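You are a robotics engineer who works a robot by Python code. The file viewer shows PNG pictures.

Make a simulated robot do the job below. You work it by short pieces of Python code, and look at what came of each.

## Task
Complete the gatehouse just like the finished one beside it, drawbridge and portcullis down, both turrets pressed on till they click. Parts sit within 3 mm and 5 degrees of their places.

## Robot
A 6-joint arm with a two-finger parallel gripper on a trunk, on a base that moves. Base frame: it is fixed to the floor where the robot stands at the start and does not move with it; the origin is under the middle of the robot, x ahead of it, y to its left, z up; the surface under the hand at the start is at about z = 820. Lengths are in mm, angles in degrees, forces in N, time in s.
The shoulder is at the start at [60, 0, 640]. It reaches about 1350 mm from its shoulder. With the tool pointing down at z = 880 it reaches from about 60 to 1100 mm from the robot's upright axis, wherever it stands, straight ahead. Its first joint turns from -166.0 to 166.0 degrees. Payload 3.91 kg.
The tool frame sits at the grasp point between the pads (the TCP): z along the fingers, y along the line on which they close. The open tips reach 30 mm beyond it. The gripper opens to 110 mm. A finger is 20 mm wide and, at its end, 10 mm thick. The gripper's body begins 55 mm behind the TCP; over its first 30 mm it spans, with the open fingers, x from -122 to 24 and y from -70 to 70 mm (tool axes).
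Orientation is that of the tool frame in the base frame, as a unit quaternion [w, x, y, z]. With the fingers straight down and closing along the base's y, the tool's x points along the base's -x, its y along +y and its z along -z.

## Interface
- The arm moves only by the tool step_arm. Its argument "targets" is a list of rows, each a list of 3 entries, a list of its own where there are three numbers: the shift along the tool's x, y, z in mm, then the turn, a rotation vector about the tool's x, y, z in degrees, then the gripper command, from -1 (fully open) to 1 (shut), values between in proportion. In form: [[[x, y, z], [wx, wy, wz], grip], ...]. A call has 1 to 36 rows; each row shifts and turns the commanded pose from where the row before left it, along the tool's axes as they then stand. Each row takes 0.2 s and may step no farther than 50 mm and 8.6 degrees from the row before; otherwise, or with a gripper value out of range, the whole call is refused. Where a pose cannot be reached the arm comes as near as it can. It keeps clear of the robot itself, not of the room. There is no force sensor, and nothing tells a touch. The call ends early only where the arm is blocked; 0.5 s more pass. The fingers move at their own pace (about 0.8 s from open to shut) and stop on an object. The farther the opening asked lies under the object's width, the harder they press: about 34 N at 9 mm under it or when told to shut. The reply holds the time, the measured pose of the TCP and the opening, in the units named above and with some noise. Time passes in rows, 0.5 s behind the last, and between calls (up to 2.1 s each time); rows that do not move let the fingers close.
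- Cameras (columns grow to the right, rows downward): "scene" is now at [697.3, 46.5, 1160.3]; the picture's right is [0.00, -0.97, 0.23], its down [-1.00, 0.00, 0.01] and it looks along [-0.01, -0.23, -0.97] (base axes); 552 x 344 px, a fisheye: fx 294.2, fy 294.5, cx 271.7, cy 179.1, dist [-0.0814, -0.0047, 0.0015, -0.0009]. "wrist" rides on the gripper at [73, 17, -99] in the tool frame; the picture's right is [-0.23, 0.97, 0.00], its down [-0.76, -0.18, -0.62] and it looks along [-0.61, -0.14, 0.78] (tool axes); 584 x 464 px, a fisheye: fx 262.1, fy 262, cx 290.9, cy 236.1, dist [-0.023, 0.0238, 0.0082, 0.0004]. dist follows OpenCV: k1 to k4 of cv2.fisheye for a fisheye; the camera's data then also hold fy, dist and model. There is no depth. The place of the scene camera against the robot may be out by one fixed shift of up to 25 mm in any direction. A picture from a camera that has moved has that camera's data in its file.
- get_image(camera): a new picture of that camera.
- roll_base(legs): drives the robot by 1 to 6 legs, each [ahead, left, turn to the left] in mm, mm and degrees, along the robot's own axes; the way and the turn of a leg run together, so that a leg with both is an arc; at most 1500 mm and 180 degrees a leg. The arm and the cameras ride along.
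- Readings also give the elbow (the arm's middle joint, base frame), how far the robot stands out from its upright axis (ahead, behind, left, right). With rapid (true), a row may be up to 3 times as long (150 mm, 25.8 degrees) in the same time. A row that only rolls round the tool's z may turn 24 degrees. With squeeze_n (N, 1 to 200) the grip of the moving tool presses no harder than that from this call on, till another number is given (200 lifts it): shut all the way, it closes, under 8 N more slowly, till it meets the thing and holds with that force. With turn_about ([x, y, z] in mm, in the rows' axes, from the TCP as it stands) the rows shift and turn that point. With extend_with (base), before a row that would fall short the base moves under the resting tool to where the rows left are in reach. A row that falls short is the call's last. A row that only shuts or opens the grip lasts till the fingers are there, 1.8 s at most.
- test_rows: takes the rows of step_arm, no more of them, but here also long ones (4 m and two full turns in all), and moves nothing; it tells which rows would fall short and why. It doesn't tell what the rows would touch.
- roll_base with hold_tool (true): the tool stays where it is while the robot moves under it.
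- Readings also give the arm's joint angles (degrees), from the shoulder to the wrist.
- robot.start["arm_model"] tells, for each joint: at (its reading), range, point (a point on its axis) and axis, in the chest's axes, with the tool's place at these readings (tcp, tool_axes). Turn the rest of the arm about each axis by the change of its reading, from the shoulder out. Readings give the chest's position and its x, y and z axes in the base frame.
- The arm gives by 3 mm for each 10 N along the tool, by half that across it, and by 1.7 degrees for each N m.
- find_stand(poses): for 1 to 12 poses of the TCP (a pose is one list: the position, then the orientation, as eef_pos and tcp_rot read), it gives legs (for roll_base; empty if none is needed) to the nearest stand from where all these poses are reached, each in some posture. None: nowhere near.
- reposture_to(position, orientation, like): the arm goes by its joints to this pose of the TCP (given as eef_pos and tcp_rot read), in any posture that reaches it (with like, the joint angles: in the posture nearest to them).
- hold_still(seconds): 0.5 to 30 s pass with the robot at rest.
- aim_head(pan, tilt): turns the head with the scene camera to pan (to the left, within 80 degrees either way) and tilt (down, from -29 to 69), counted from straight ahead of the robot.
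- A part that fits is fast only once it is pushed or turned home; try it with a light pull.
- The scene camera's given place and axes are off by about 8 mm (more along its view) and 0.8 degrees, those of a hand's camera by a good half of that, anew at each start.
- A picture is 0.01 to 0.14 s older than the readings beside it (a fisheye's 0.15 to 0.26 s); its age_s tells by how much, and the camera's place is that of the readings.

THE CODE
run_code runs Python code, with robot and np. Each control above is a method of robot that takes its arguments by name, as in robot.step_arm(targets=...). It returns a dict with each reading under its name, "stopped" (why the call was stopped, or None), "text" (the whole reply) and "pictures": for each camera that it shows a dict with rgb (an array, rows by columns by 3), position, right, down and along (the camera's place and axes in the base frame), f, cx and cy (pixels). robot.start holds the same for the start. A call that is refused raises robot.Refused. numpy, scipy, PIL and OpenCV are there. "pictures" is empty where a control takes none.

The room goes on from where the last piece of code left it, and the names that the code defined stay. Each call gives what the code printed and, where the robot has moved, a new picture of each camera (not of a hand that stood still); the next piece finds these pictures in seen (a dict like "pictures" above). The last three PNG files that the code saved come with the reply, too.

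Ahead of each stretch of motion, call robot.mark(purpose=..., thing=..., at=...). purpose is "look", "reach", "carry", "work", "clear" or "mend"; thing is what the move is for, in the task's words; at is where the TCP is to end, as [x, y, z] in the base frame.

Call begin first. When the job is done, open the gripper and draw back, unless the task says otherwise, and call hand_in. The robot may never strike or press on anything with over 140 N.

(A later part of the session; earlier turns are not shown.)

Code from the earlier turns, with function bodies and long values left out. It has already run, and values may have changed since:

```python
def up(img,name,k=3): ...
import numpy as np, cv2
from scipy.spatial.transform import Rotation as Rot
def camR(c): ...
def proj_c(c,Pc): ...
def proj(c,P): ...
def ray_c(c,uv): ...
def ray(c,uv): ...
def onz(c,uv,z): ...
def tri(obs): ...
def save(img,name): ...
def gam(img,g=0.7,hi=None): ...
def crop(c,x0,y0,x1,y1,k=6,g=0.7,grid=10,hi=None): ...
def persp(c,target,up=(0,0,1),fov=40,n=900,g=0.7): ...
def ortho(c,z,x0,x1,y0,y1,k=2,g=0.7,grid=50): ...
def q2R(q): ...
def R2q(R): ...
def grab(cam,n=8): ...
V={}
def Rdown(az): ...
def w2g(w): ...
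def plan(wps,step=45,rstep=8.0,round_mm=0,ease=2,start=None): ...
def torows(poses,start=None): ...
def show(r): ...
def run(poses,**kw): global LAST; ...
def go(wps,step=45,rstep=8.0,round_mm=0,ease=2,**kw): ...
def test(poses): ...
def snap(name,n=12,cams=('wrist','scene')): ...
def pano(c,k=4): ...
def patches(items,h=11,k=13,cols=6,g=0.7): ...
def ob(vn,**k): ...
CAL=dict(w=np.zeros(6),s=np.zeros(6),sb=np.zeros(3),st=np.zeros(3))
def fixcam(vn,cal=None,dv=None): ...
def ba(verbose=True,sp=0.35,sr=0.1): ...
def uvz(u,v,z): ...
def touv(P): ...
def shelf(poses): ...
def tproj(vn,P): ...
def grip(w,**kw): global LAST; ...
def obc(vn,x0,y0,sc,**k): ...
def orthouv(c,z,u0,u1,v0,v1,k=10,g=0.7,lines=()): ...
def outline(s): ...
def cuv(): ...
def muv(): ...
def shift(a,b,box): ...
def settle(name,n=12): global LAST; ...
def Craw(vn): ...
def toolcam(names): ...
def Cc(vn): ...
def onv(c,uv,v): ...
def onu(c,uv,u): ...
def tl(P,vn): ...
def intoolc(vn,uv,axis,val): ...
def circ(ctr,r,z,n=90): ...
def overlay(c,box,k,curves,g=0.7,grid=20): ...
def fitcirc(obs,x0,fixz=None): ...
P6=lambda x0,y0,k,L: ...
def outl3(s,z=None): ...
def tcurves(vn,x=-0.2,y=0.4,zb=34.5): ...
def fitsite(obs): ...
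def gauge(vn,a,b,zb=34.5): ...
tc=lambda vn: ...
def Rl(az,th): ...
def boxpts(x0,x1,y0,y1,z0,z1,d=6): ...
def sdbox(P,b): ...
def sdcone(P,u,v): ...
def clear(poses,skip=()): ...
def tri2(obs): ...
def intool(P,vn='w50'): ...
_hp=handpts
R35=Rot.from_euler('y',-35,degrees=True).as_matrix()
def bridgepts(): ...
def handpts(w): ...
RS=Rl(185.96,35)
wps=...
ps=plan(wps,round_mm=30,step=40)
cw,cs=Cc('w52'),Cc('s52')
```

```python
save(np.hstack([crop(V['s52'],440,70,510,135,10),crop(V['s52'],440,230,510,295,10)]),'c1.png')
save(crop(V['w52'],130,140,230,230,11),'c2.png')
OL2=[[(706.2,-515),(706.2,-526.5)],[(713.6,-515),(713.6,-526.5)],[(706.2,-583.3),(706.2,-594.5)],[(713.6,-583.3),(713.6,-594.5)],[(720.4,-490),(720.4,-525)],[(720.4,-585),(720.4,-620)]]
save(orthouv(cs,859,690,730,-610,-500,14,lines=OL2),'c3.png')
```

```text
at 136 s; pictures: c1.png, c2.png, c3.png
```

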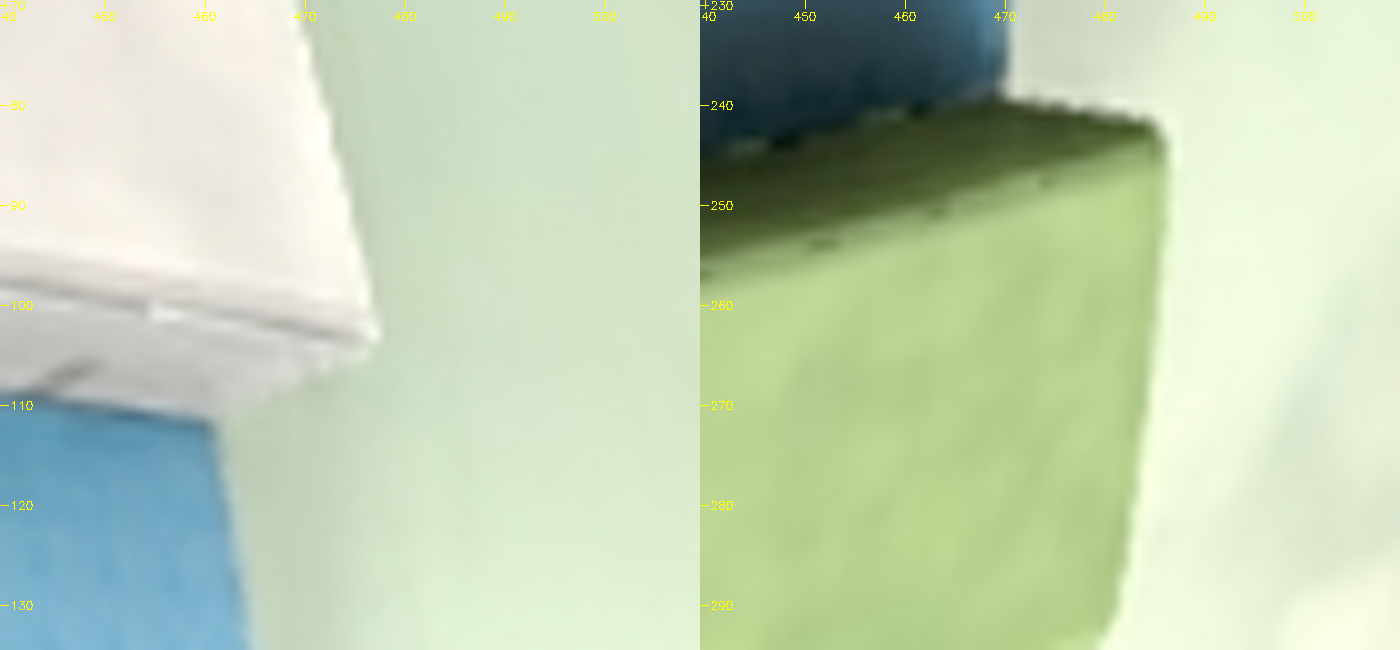

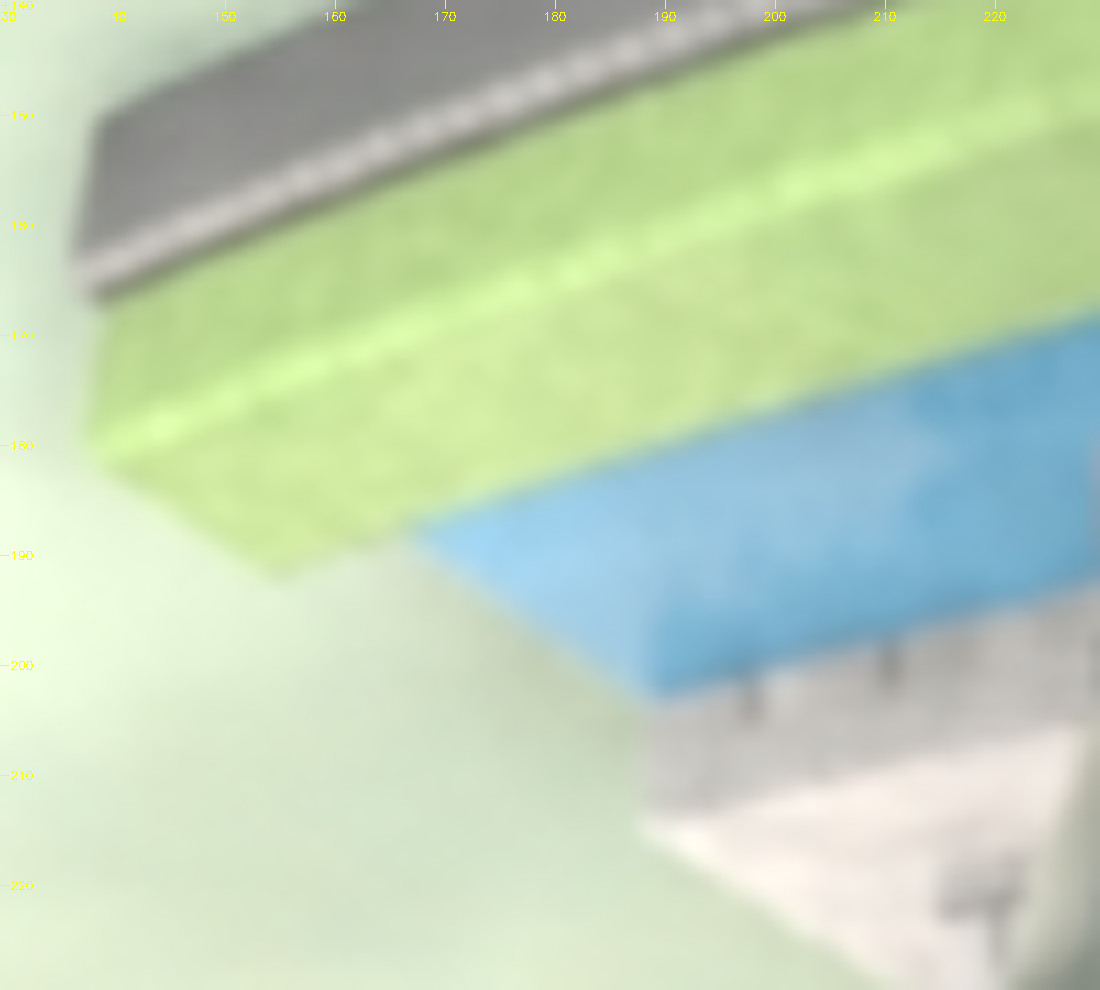

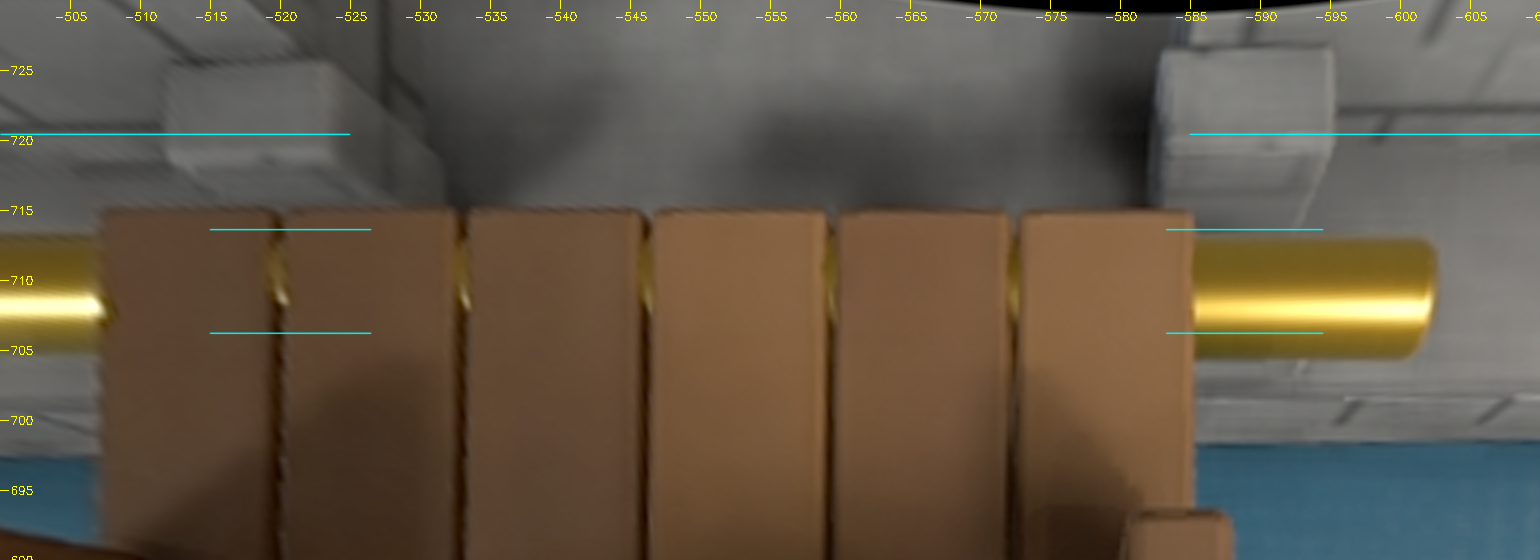

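```python
for n,a,b in [('plat top',(187.5,214.3),(477.5,103)),('plat bot',(188.5,203.5),(461,112)),('bank top inner',(155,192.5),(486.5,244)),('bank top outer',(137,180.5),(481,294)),
              ('rail-i',(267,234.7),(270,124.5)),('rail-o',(262.5,235.3),(303,123.5)),('rail+i',(337.5,222.5),(6,151.5)),('gap3',(303.5,222.5),(129,53))]:
    P,e=tri2([(cw,a),(cs,b)]); print(n,np.round(touv(P),1),np.round(intool(P,'w52'),1),e)
for z in (872,874,876):
    print('axle',z,np.round(touv(onz(cs,np.array((349.5,65)),z)),1),np.round(touv(onz(cs,np.array((12,106.5)),z)),1),
      'deck',np.round(touv(onz(cs,np.array((285.5,40.5)),z+2.6)),1),np.round(touv(onz(cs,np.array((36,81.5)),z+2.6)),1))
for z in (858,860,862,864):
    print('posts',z,[tuple(np.round(touv(onz(cs,np.array(q),z))[:2],1).tolist()) for q in [(274,6),(319.5,7.5),(323,26),(273,25),(53.5,49.5),(77,39.5),(73,60),(48,67),(321,80)]])
print(V.keys())
```

```text
plat top [ 706.2 -653.6  849.9] [-20.  -98.6  76.3] [array([-0.4,  0.6]), array([-1.4,  0.1])]
plat bot [ 705.1 -652.2  840.3] [-13.7 -97.2  83.6] [array([-0.5,  0.5]), array([-1.4, -0. ])]
bank top inner [ 657.9 -651.7  850.9] [ 19.  -96.7  47.9] [array([-0.6,  0.8]), array([-1.6, -0. ])]
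bank top outer [ 639.  -653.1  849.8] [ 35.1 -98.1  37.9] [array([-0.7,  0.9]), array([-1.6, -0.1])]
rail-i [ 685.8 -578.9  887.7] [-24.9 -23.9  33.7] [array([-0.4,  0. ]), array([-2.1, -0.5])]
rail-o [ 686.  -582.4  887.5] [-25.  -27.4  34. ] [array([-0.9,  0.2]), array([-5.1, -1. ])]
rail+i [ 686.  -532.5  887.8] [-25.2  22.5  33.8] [array([-0.4, -0.4]), array([-1.2, -0.6])]
gap3 [ 703.3 -555.4  878. ] [-33.8  -0.4  51.7] [array([0.3, 0.2]), array([1.3, 0.5])]
axle 872 [ 701.9 -595.7  872. ] [ 702.3 -511.4  872. ] deck [ 705.2 -583.3  874.6] [ 705.4 -525.   874.6]
axle 874 [ 700.8 -594.9  874. ] [ 701.3 -514.1  874. ] deck [ 704.  -583.   876.6] [ 704.2 -527.2  876.6]
axle 876 [ 699.8 -594.2  876. ] [ 700.2 -516.9  876. ] deck [ 702.8 -582.7  878.6] [ 702.9 -529.5  878.6]
posts 858 [(727.3, -583.2), (727.5, -595.5), (720.7, -595.6), (720.4, -582.7), (726.2, -511.3), (726.6, -522.6), (718.7, -523.5), (719.6, -511.2), (704.4, -593.3)]
posts 860 [(725.6, -583.0), (725.9, -594.9), (719.3, -595.1), (719.0, -582.5), (724.6, -513.5), (725.0, -524.3), (717.4, -525.2), (718.2, -513.3), (703.5, -592.8)]
posts 862 [(724.0, -582.8), (724.2, -594.4), (717.9, -594.5), (717.6, -582.3), (723.1, -515.6), (723.4, -526.1), (716.1, -526.9), (716.9, -515.4), (702.6, -592.3)]
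posts 864 [(722.4, -582.6), (722.6, -593.8), (716.5, -593.9), (716.2, -582.1), (721.5, -517.7), (721.8, -527.8), (714.7, -528.7), (715.5, -517.5), (701.8, -591.7)]
dict_keys(['s0', 'w0', 's1', 'w1', 'w2', 's2', 'w3', 's3', 'w4', 's4', 'w5', 's5', 'w6', 's6', 'w7', 's7', 'w8', 's8', 'w9', 's9', 'w10', 's10', 'w11', 's11', 'w12', 's12', 'w13', 's13', 'w14', 's14', 'w15', 's15', 'w16', 's16', 'w17', 's17', 'w18', 's18', 'w19', 's19', 'w20', 's20', 'w21', 's21', 'w22', 's22', 'w23', 's23', 'w24', 's24', 'w25', 's25', 'w26', 's26', 'w27', 's27', 'w28', 's28', 'w29', 's29', 'w30', 's30', 'w31', 's31', 'w32', 's32', 'w33', 's33', 'w34', 's34', 'w35', 's35', 'w36', 's36', 'w37', 's37', 'w38', 's38', 'w39', 's39', 'w40', 's40', 'w41', 's41', 'w42', 's42', 'w43', 's43', 'w44', 's44', 'w45', 's45', 'w46', 's46', 'w47', 's47', 'w48', 's48', 'w49', 's49', 'w50', 's50', 'w51', 's51', 'w52', 's52'])
at 136 s; pictures: none, as the robot has not moved
```

```python
a=orthouv(cs,840.3,690,725,-660,-450,8,lines=[[(705.1,-660),(705.1,-450)]])
b=orthouv(cs,850,690,735,-660,-450,8,lines=[[(705.7,-660),(705.7,-450)],[(724.8,-660),(724.8,-450)]])
save(np.vstack([a,b]),'c1.png')
save(orthouv(cs,878,645,712,-600,-510,14,lines=[[(645,v),(712,v)] for v in(-582.8,-555.8,-528.8)]+[[(703.2,-600),(703.2,-510)]]),'c2.png')
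a=orthouv(cw,840.3,680,725,-660,-450,8,lines=[[(705.1,-660),(705.1,-450)]])
b=orthouv(cw,850.4,625,675,-660,-450,8,lines=[[(657.9,-660),(657.9,-450)],[(639,-660),(639,-450)]])
save(np.vstack([a,b]),'c3.png')
```

```text
at 136 s; pictures: c1.png, c2.png, c3.png
```

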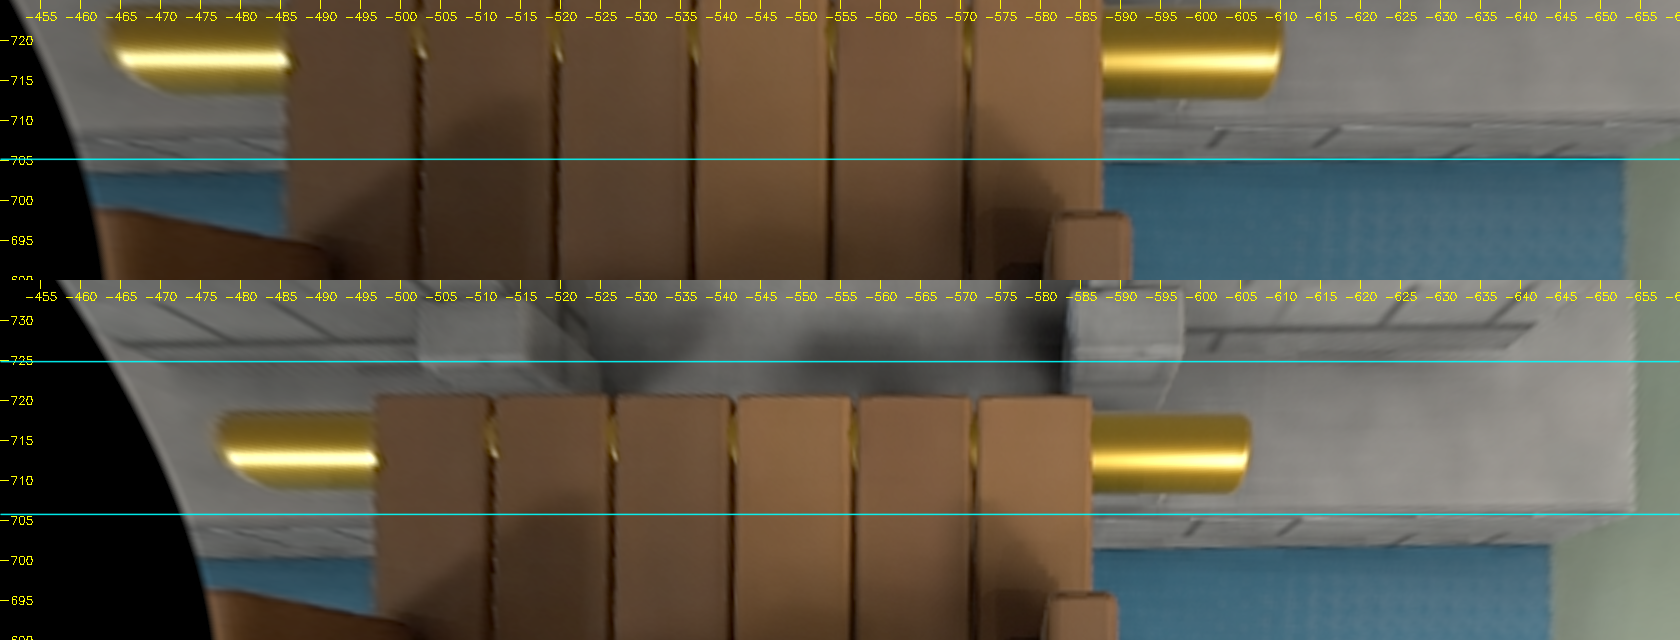

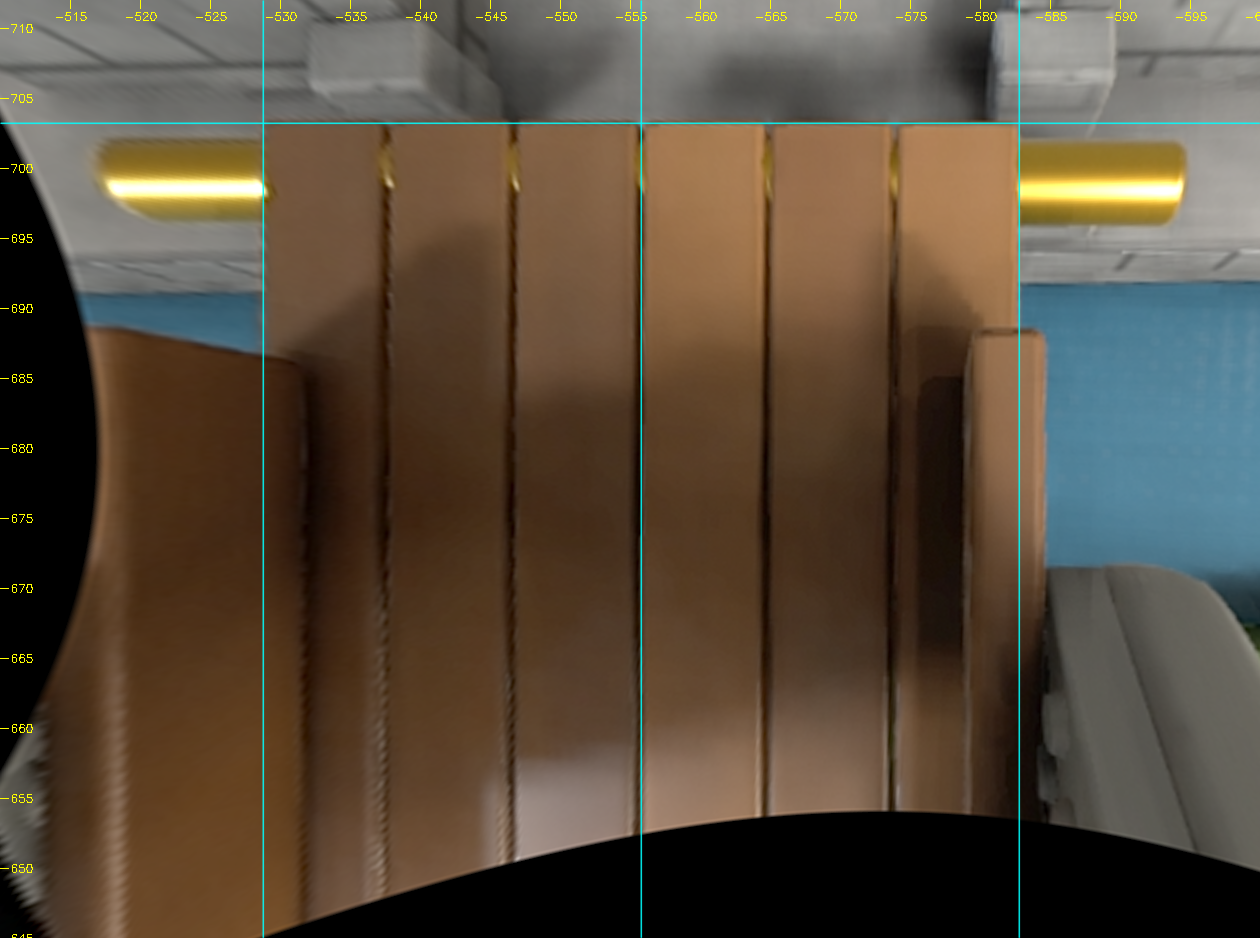

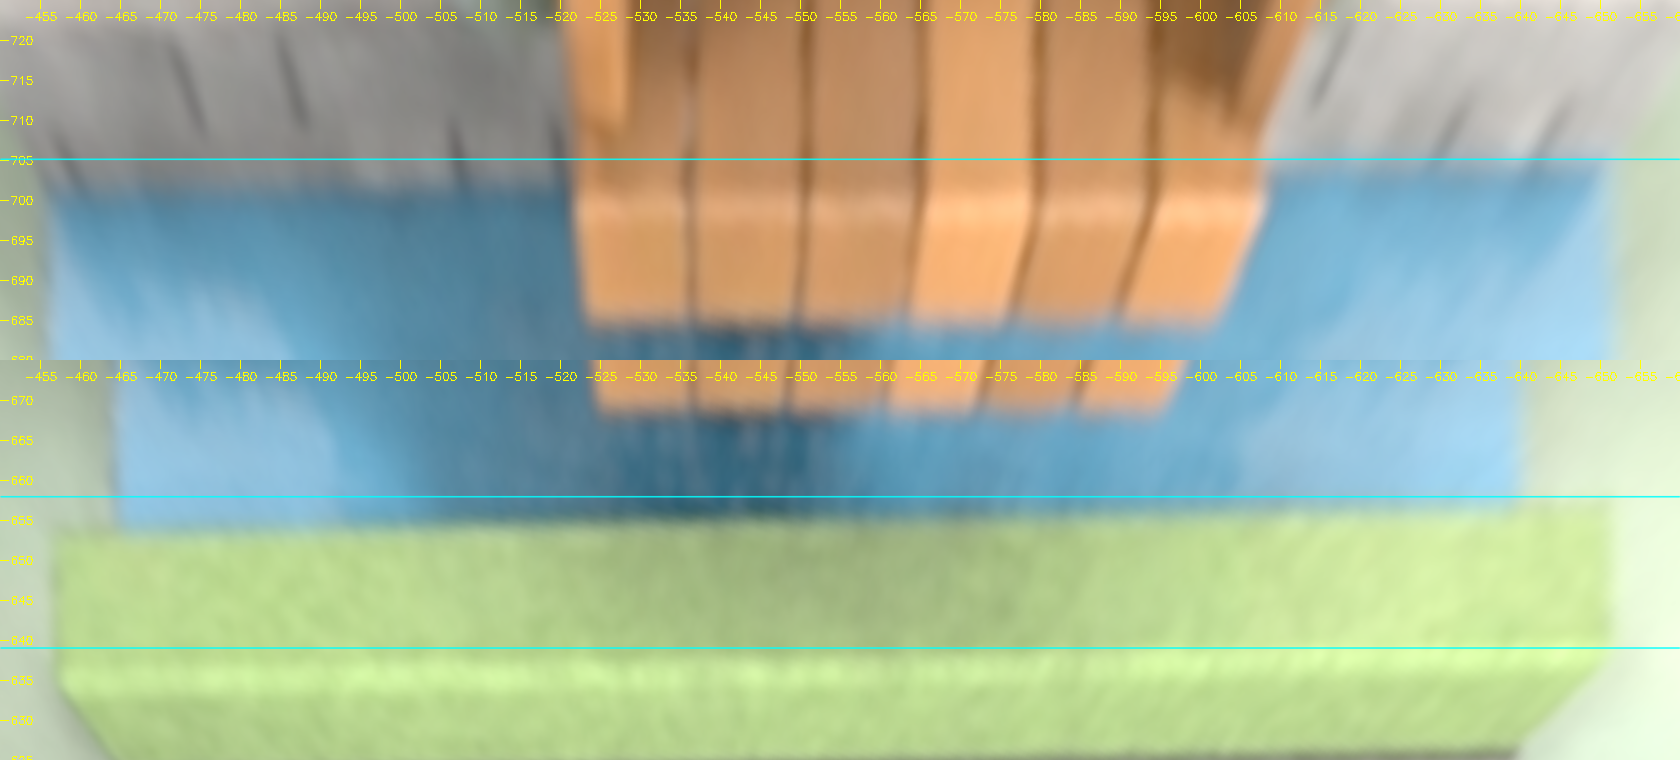

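```python
RS=Rl(186.56,35)
print(clear([(uvz(657.8,-554.5,880),RS,52)]))
PH=uvz(659.6,-553.8,892.2)
robot.mark(purpose="carry",thing="drawbridge",at=[float(a) for a in PH])
ps=plan([(PH,RS,43)],step=8)
run(ps+[ps[-1]]*2)
snap('53')
print(cuv(),muv())
save(crop(V['s53'],230,20,400,160,7),'c1.png')
save(crop(V['s53'],0,40,130,190,7),'c2.png')
```

```text
{('fing', 'floor'): np.float64(21.6), ('body', 'site'): np.float64(22.3), ('body', 'tL'): np.float64(10.4), ('body', 'tR'): np.float64(9.6), ('bridge', 'site'): np.float64(3.8), ('bridge', 'floor'): np.float64(18.4)}
t 137.9 pos [ 710.6 -481.7  892. ] err [-2.9  0.6 -0.2] rot err [ 0.36 -0.07 -0.44] w 52.3 J [42.9, 14.5, 0.0, 95.1, 34.3, 51.1, -66.4] stopped None
[ 659.6 -553.8  892.2] [ 656.74204169 -552.88076533  892.        ]
at 138 s; pictures: scene, wrist, c1.png, c2.png
```

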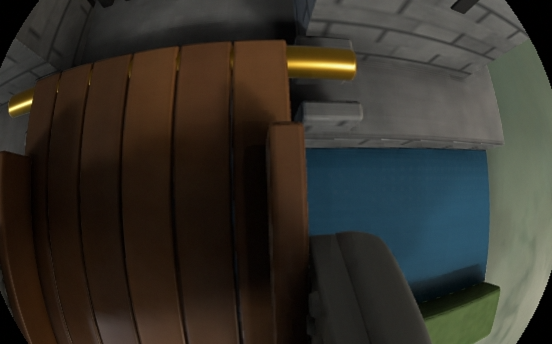

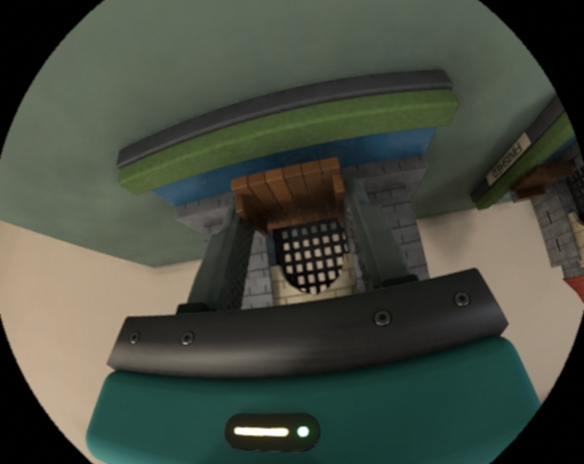

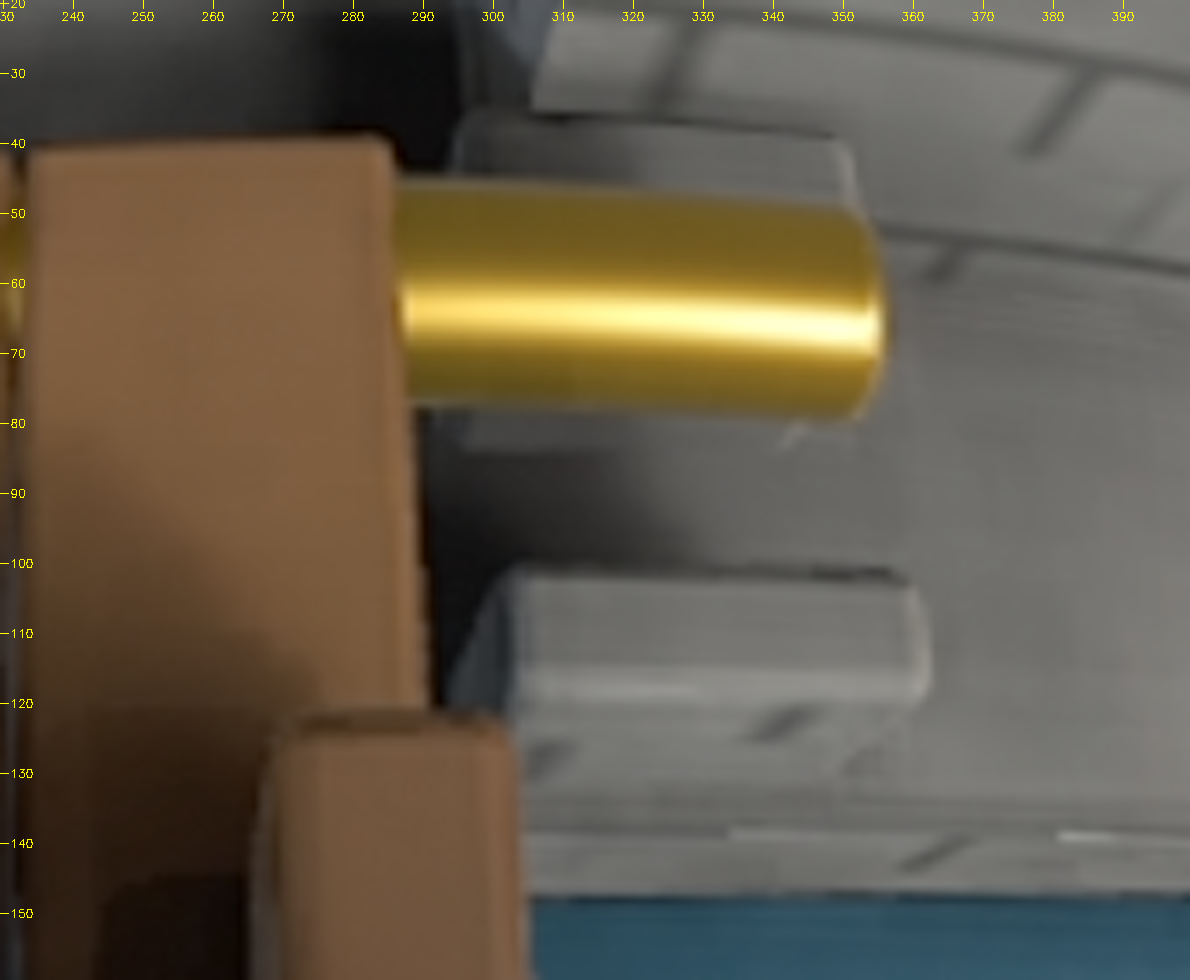

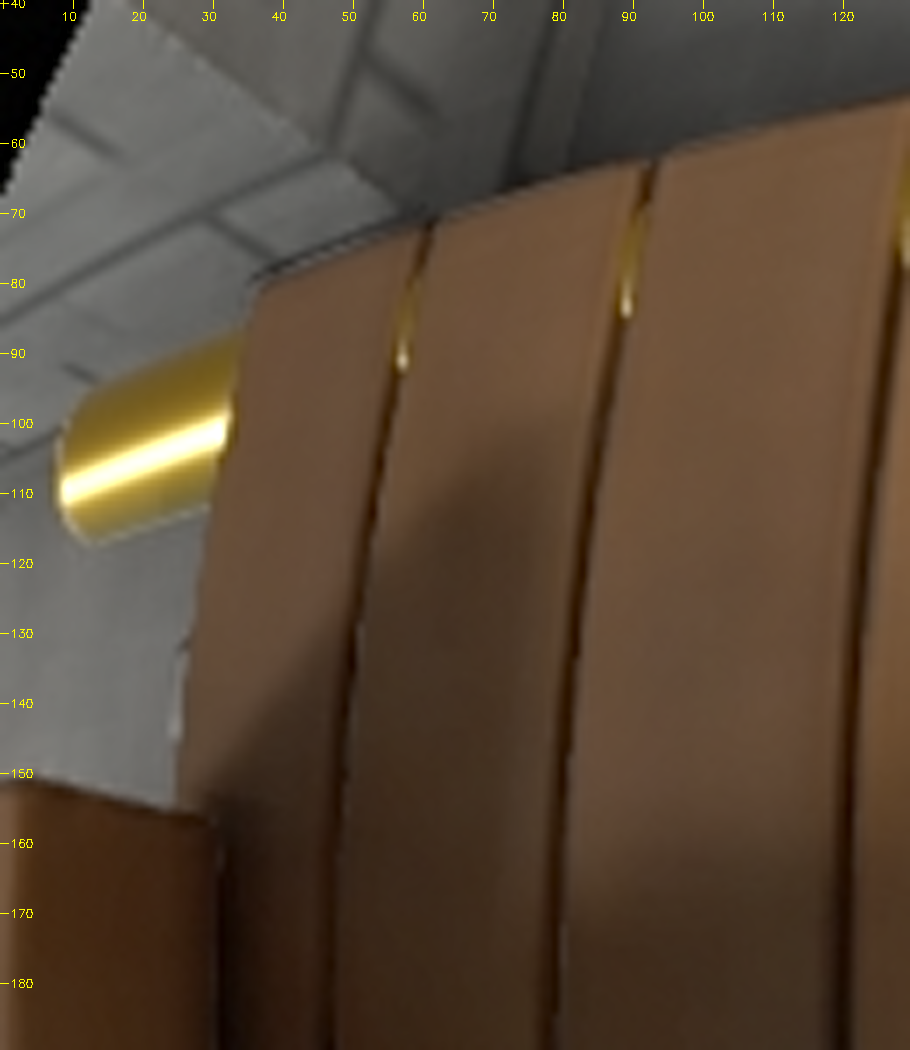

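```python
cw3,cs3=Cc('w53'),Cc('s53')
def f(c,q,z): return tuple(np.round(touv(onz(c,np.array(q,float),z))[:2],1).tolist())
print(touv(cs3['position']))
print('axle',f(cs3,(349.5,64.5),866.6),f(cs3,(12,106),866.6),'deck',f(cs3,(286,39.5),869.2),f(cs3,(36,81),869.2))
for z in (859,860,861,862):
    print(z,'rear far',f(cs3,(296,35),z),f(cs3,(350,39),z),'front post',f(cs3,(302.5,100.5),z),f(cs3,(360,101),z),f(cs3,(363,118.5),z),f(cs3,(302,118.5),z),'L',f(cs3,(35.5,78.5),z),f(cs3,(26,131),z),f(cs3,(23.5,144),z))
for z in (849,850,851,852):
    print(z,'rear base',f(cs3,(296,84),z),f(cs3,(341,84),z),'front base',f(cs3,(349,134),z),'plat edge',f(cs3,(349,138.5),z),'tower base',f(cs3,(380,60.5),z))
for n,a,b in [('rear far outer',(319.5,7.5),(350,39)),('rear far inner',(274,6),(296,35)),('plat top',(477.5,103),(503.5,142)),('plat bot',(461,112),(487,151.5)),('bank',(486.5,244),(499.5,287))]:
    P,e=tri2([(cs,a),(cs3,b)]); print(n,np.round(touv(P),1),e)
save(np.hstack([crop(V['s53'],460,110,530,175,10),crop(V['s53'],450,265,520,330,10)]),'c1.png')
save(crop(V['w53'],110,140,230,240,10),'c2.png')
```

```text
[ 690.91867848 -575.55000016  911.44421704]
axle (714.1, -592.6) (713.8, -514.2) deck (717.1, -581.1) (716.6, -527.0)
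859 rear far (724.7, -584.6) (724.8, -596.6) front post (709.4, -584.9) (709.8, -596.8) (706.1, -597.0) (705.8, -584.6) L (723.8, -514.6) (708.6, -515.1) (705.2, -514.6)
860 rear far (724.1, -584.4) (724.1, -596.2) front post (709.1, -584.8) (709.5, -596.4) (705.8, -596.6) (705.5, -584.5) L (723.1, -515.8) (708.3, -516.3) (705.0, -515.8)
861 rear far (723.4, -584.3) (723.5, -595.8) front post (708.7, -584.6) (709.1, -596.0) (705.5, -596.2) (705.2, -584.3) L (722.5, -516.9) (708.0, -517.4) (704.7, -516.9)
862 rear far (722.8, -584.1) (722.8, -595.4) front post (708.4, -584.4) (708.7, -595.6) (705.3, -595.8) (705.0, -584.1) L (721.9, -518.1) (707.6, -518.6) (704.4, -518.1)
849 rear base (717.1, -585.5) (717.6, -596.4) front base (705.2, -597.2) plat edge (704.1, -597.1) tower base (725.5, -608.3)
850 rear base (716.7, -585.3) (717.2, -596.1) front base (705.0, -596.8) plat edge (703.9, -596.8) tower base (724.9, -607.8)
851 rear base (716.3, -585.2) (716.7, -595.7) front base (704.7, -596.5) plat edge (703.7, -596.4) tower base (724.4, -607.3)
852 rear base (715.9, -585.0) (716.3, -595.4) front base (704.5, -596.1) plat edge (703.5, -596.1) tower base (723.8, -606.7)
rear far outer [ 716.9 -591.7  871.2] [array([ 0.2, -0.1]), array([-0.2,  0.2])]
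rear far inner [ 716.  -582.1  872.2] [array([ 1.2, -0.7]), array([-1.6,  0.9])]
plat top [ 704.7 -650.5  853.4] [array([-0.2,  0.2]), array([ 0.2, -0.2])]
plat bot [ 702.  -644.3  849.6] [array([ 0.1, -0.1]), array([-0.1,  0.1])]
bank [ 657.6 -653.4  850.4] [array([ 0.4, -0.3]), array([-0.4,  0.3])]
at 138 s; pictures: c1.png, c2.png
```

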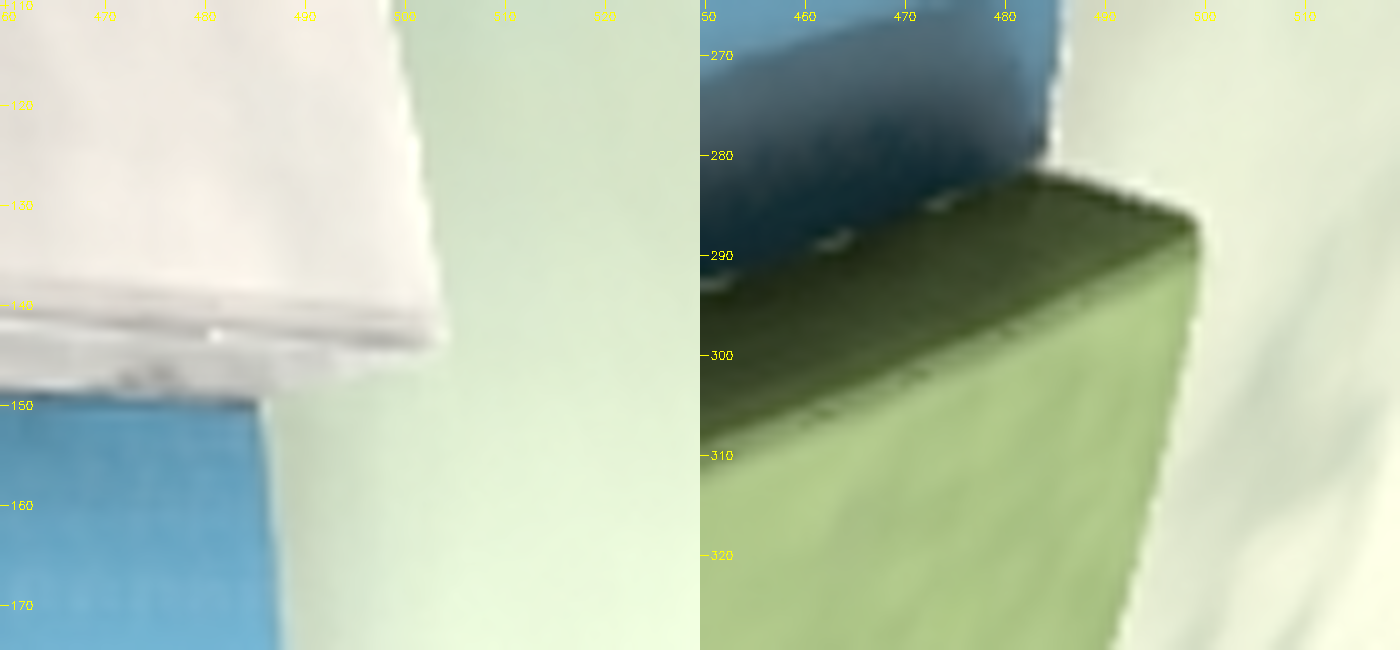

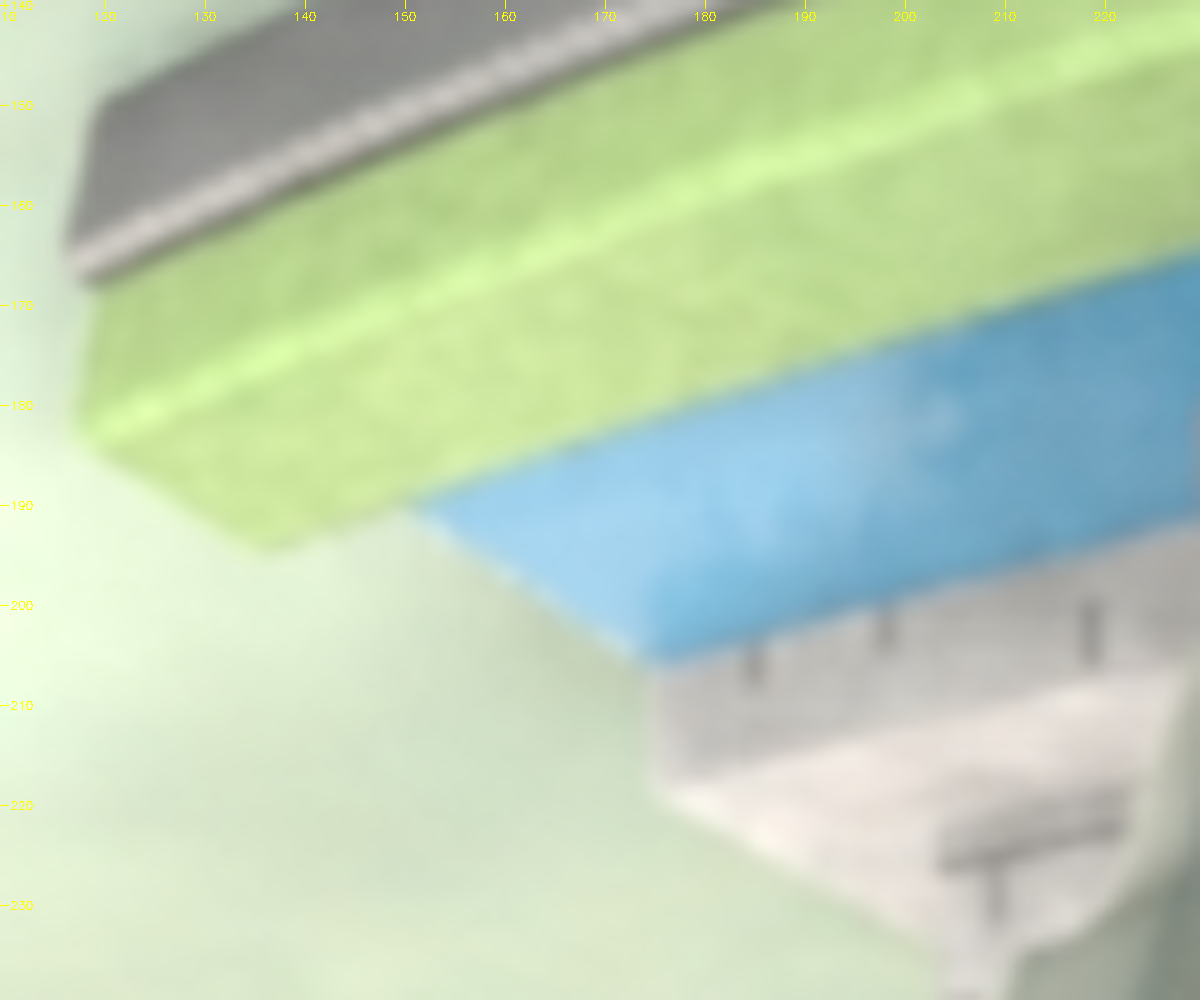

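```python
for n,a,b in [('plat top',(174.5,218.5),(504.5,143.5)),('plat bot',(174.5,206.7),(485.5,150)),('bank',(136.5,195.3),(499.7,287.5)),('rail-i',(267,234.7),(270,124)),('rail+i',(337.5,222.5),(6,151))]:
    P,e=tri2([(cw3,a),(cs3,b)]); print(n,np.round(touv(P),1),e)
print('free end bottom',f(cw3,(337,156.5),863.9),f(cw3,(231,179),863.9))
save(orthouv(cs3,861,695,730,-605,-505,16,lines=[[(714,-605),(714,-505)]]),'c1.png')
save(crop(V['w53'],215,145,365,245,9),'c2.png')
```

```text
plat top [ 705.  -654.5  849.9] [array([-0.4,  0.6]), array([-1.4,  0.1])]
plat bot [ 704.3 -654.3  839.4] [array([-0.2,  0.3]), array([-0.7,  0. ])]
bank [ 657.3 -654.   849.7] [array([-0.4,  0.6]), array([-1.1, -0. ])]
rail-i [ 699.6 -577.2  878.8] [array([-0.3,  0. ]), array([-1.9, -0.4])]
rail+i [ 699.3 -530.9  879. ] [array([-0.3, -0.4]), array([-1.1, -0.5])]
free end bottom (647.3, -526.8) (647.4, -579.7)
at 138 s; pictures: c1.png, c2.png
```

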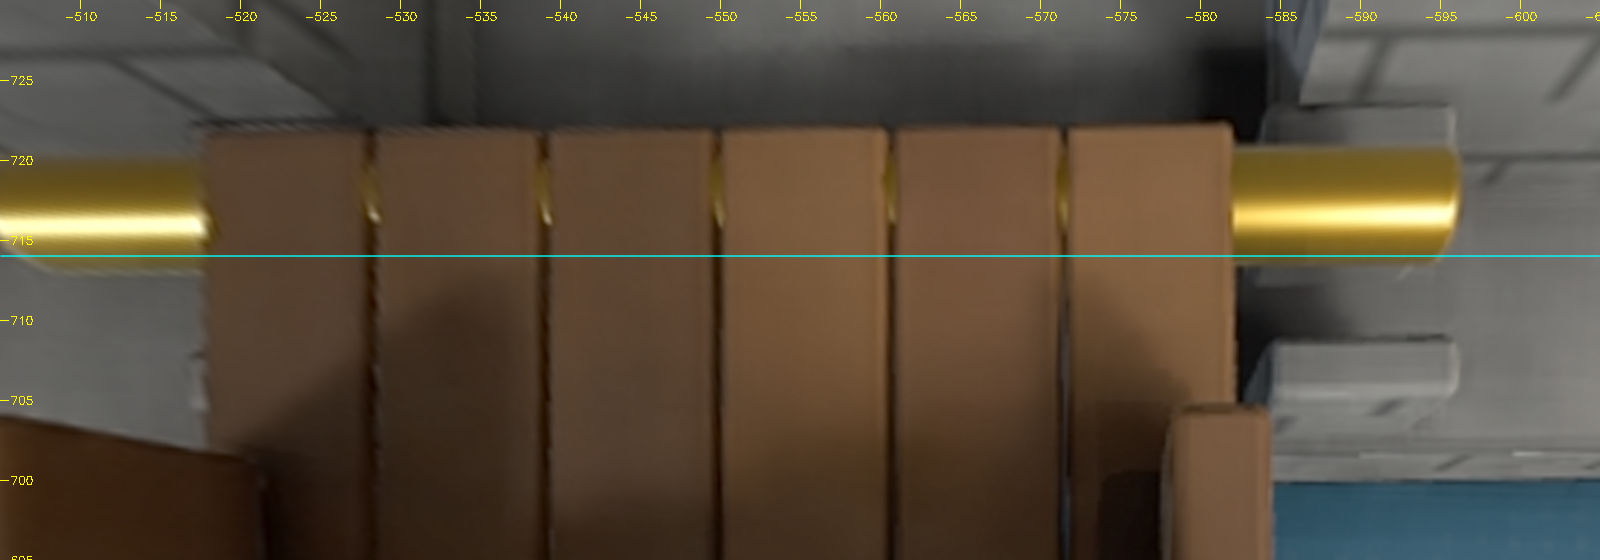

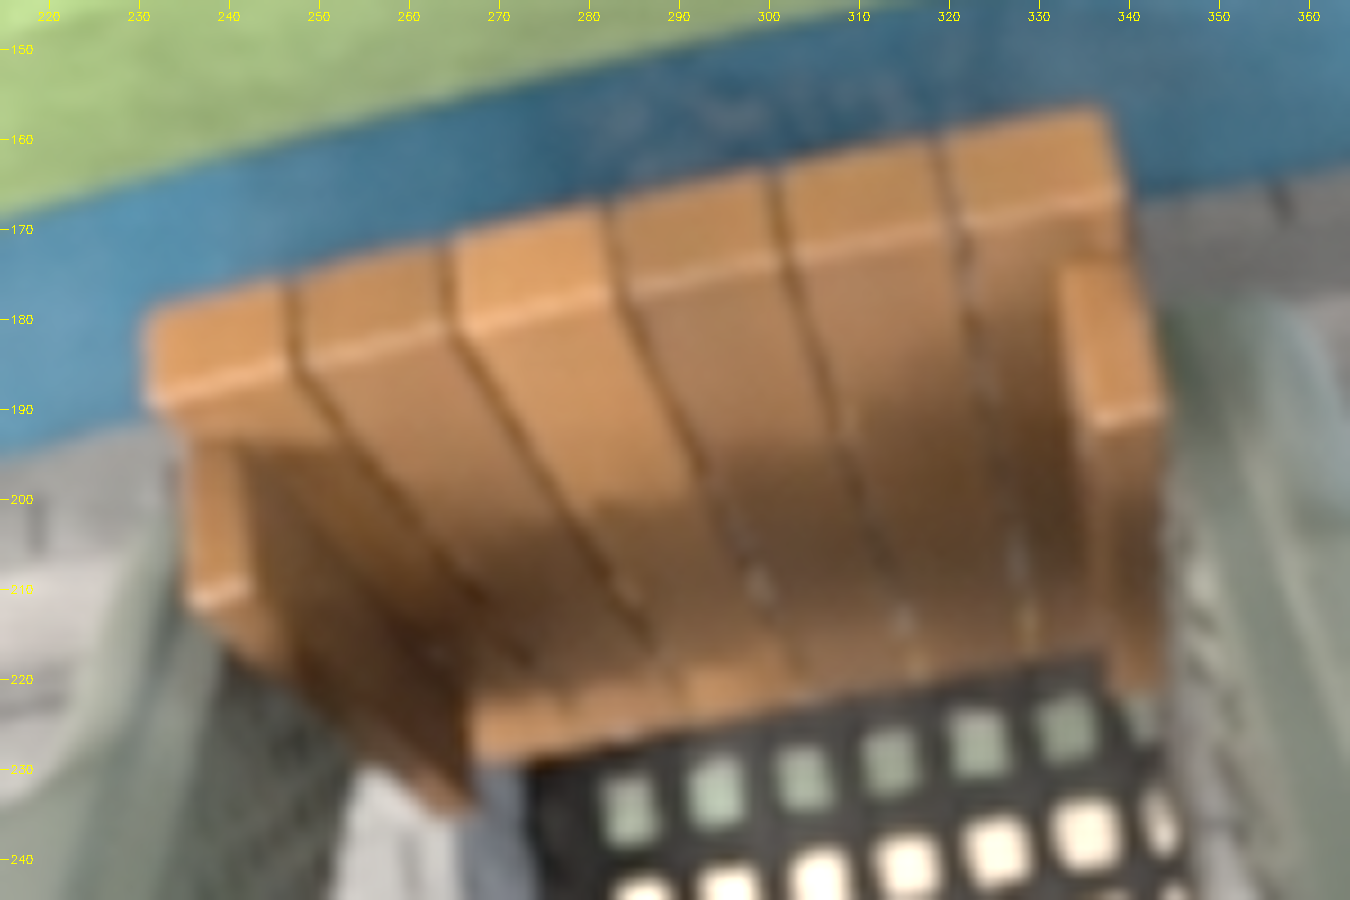

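```python
RS=Rl(186.9,35)
PH=uvz(658.45,-555.7,887.4)
robot.mark(purpose="carry",thing="drawbridge",at=[float(a) for a in uvz(658.45,-555.7,878.2)])
ps=plan([(PH,RS,43)],step=3)
run(ps+[ps[-1]]*2)
snap('54')
print(cuv(),muv())
cw4,cs4=Cc('w54'),Cc('s54')
save(crop(V['s54'],230,20,400,160,7),'c1.png')
save(crop(V['s54'],0,40,130,190,7),'c2.png')
save(orthouv(cs4,858.8,695,730,-605,-505,16,lines=[[(712.8,-605),(712.8,-505)]]),'c3.png')
```

```text
t 139.2 pos [ 709.7 -485.   886.6] err [-2.9 -0.7 -0.8] rot err [ 0.33 -0.07 -0.31] w 52.3 J [43.1, 14.8, 0.0, 95.2, 34.6, 51.2, -67.2] stopped None
[ 658.45 -555.7   887.4 ] [ 655.5042539  -556.06947688  886.6       ]
at 139 s; pictures: scene, wrist, c1.png, c2.png, c3.png
```

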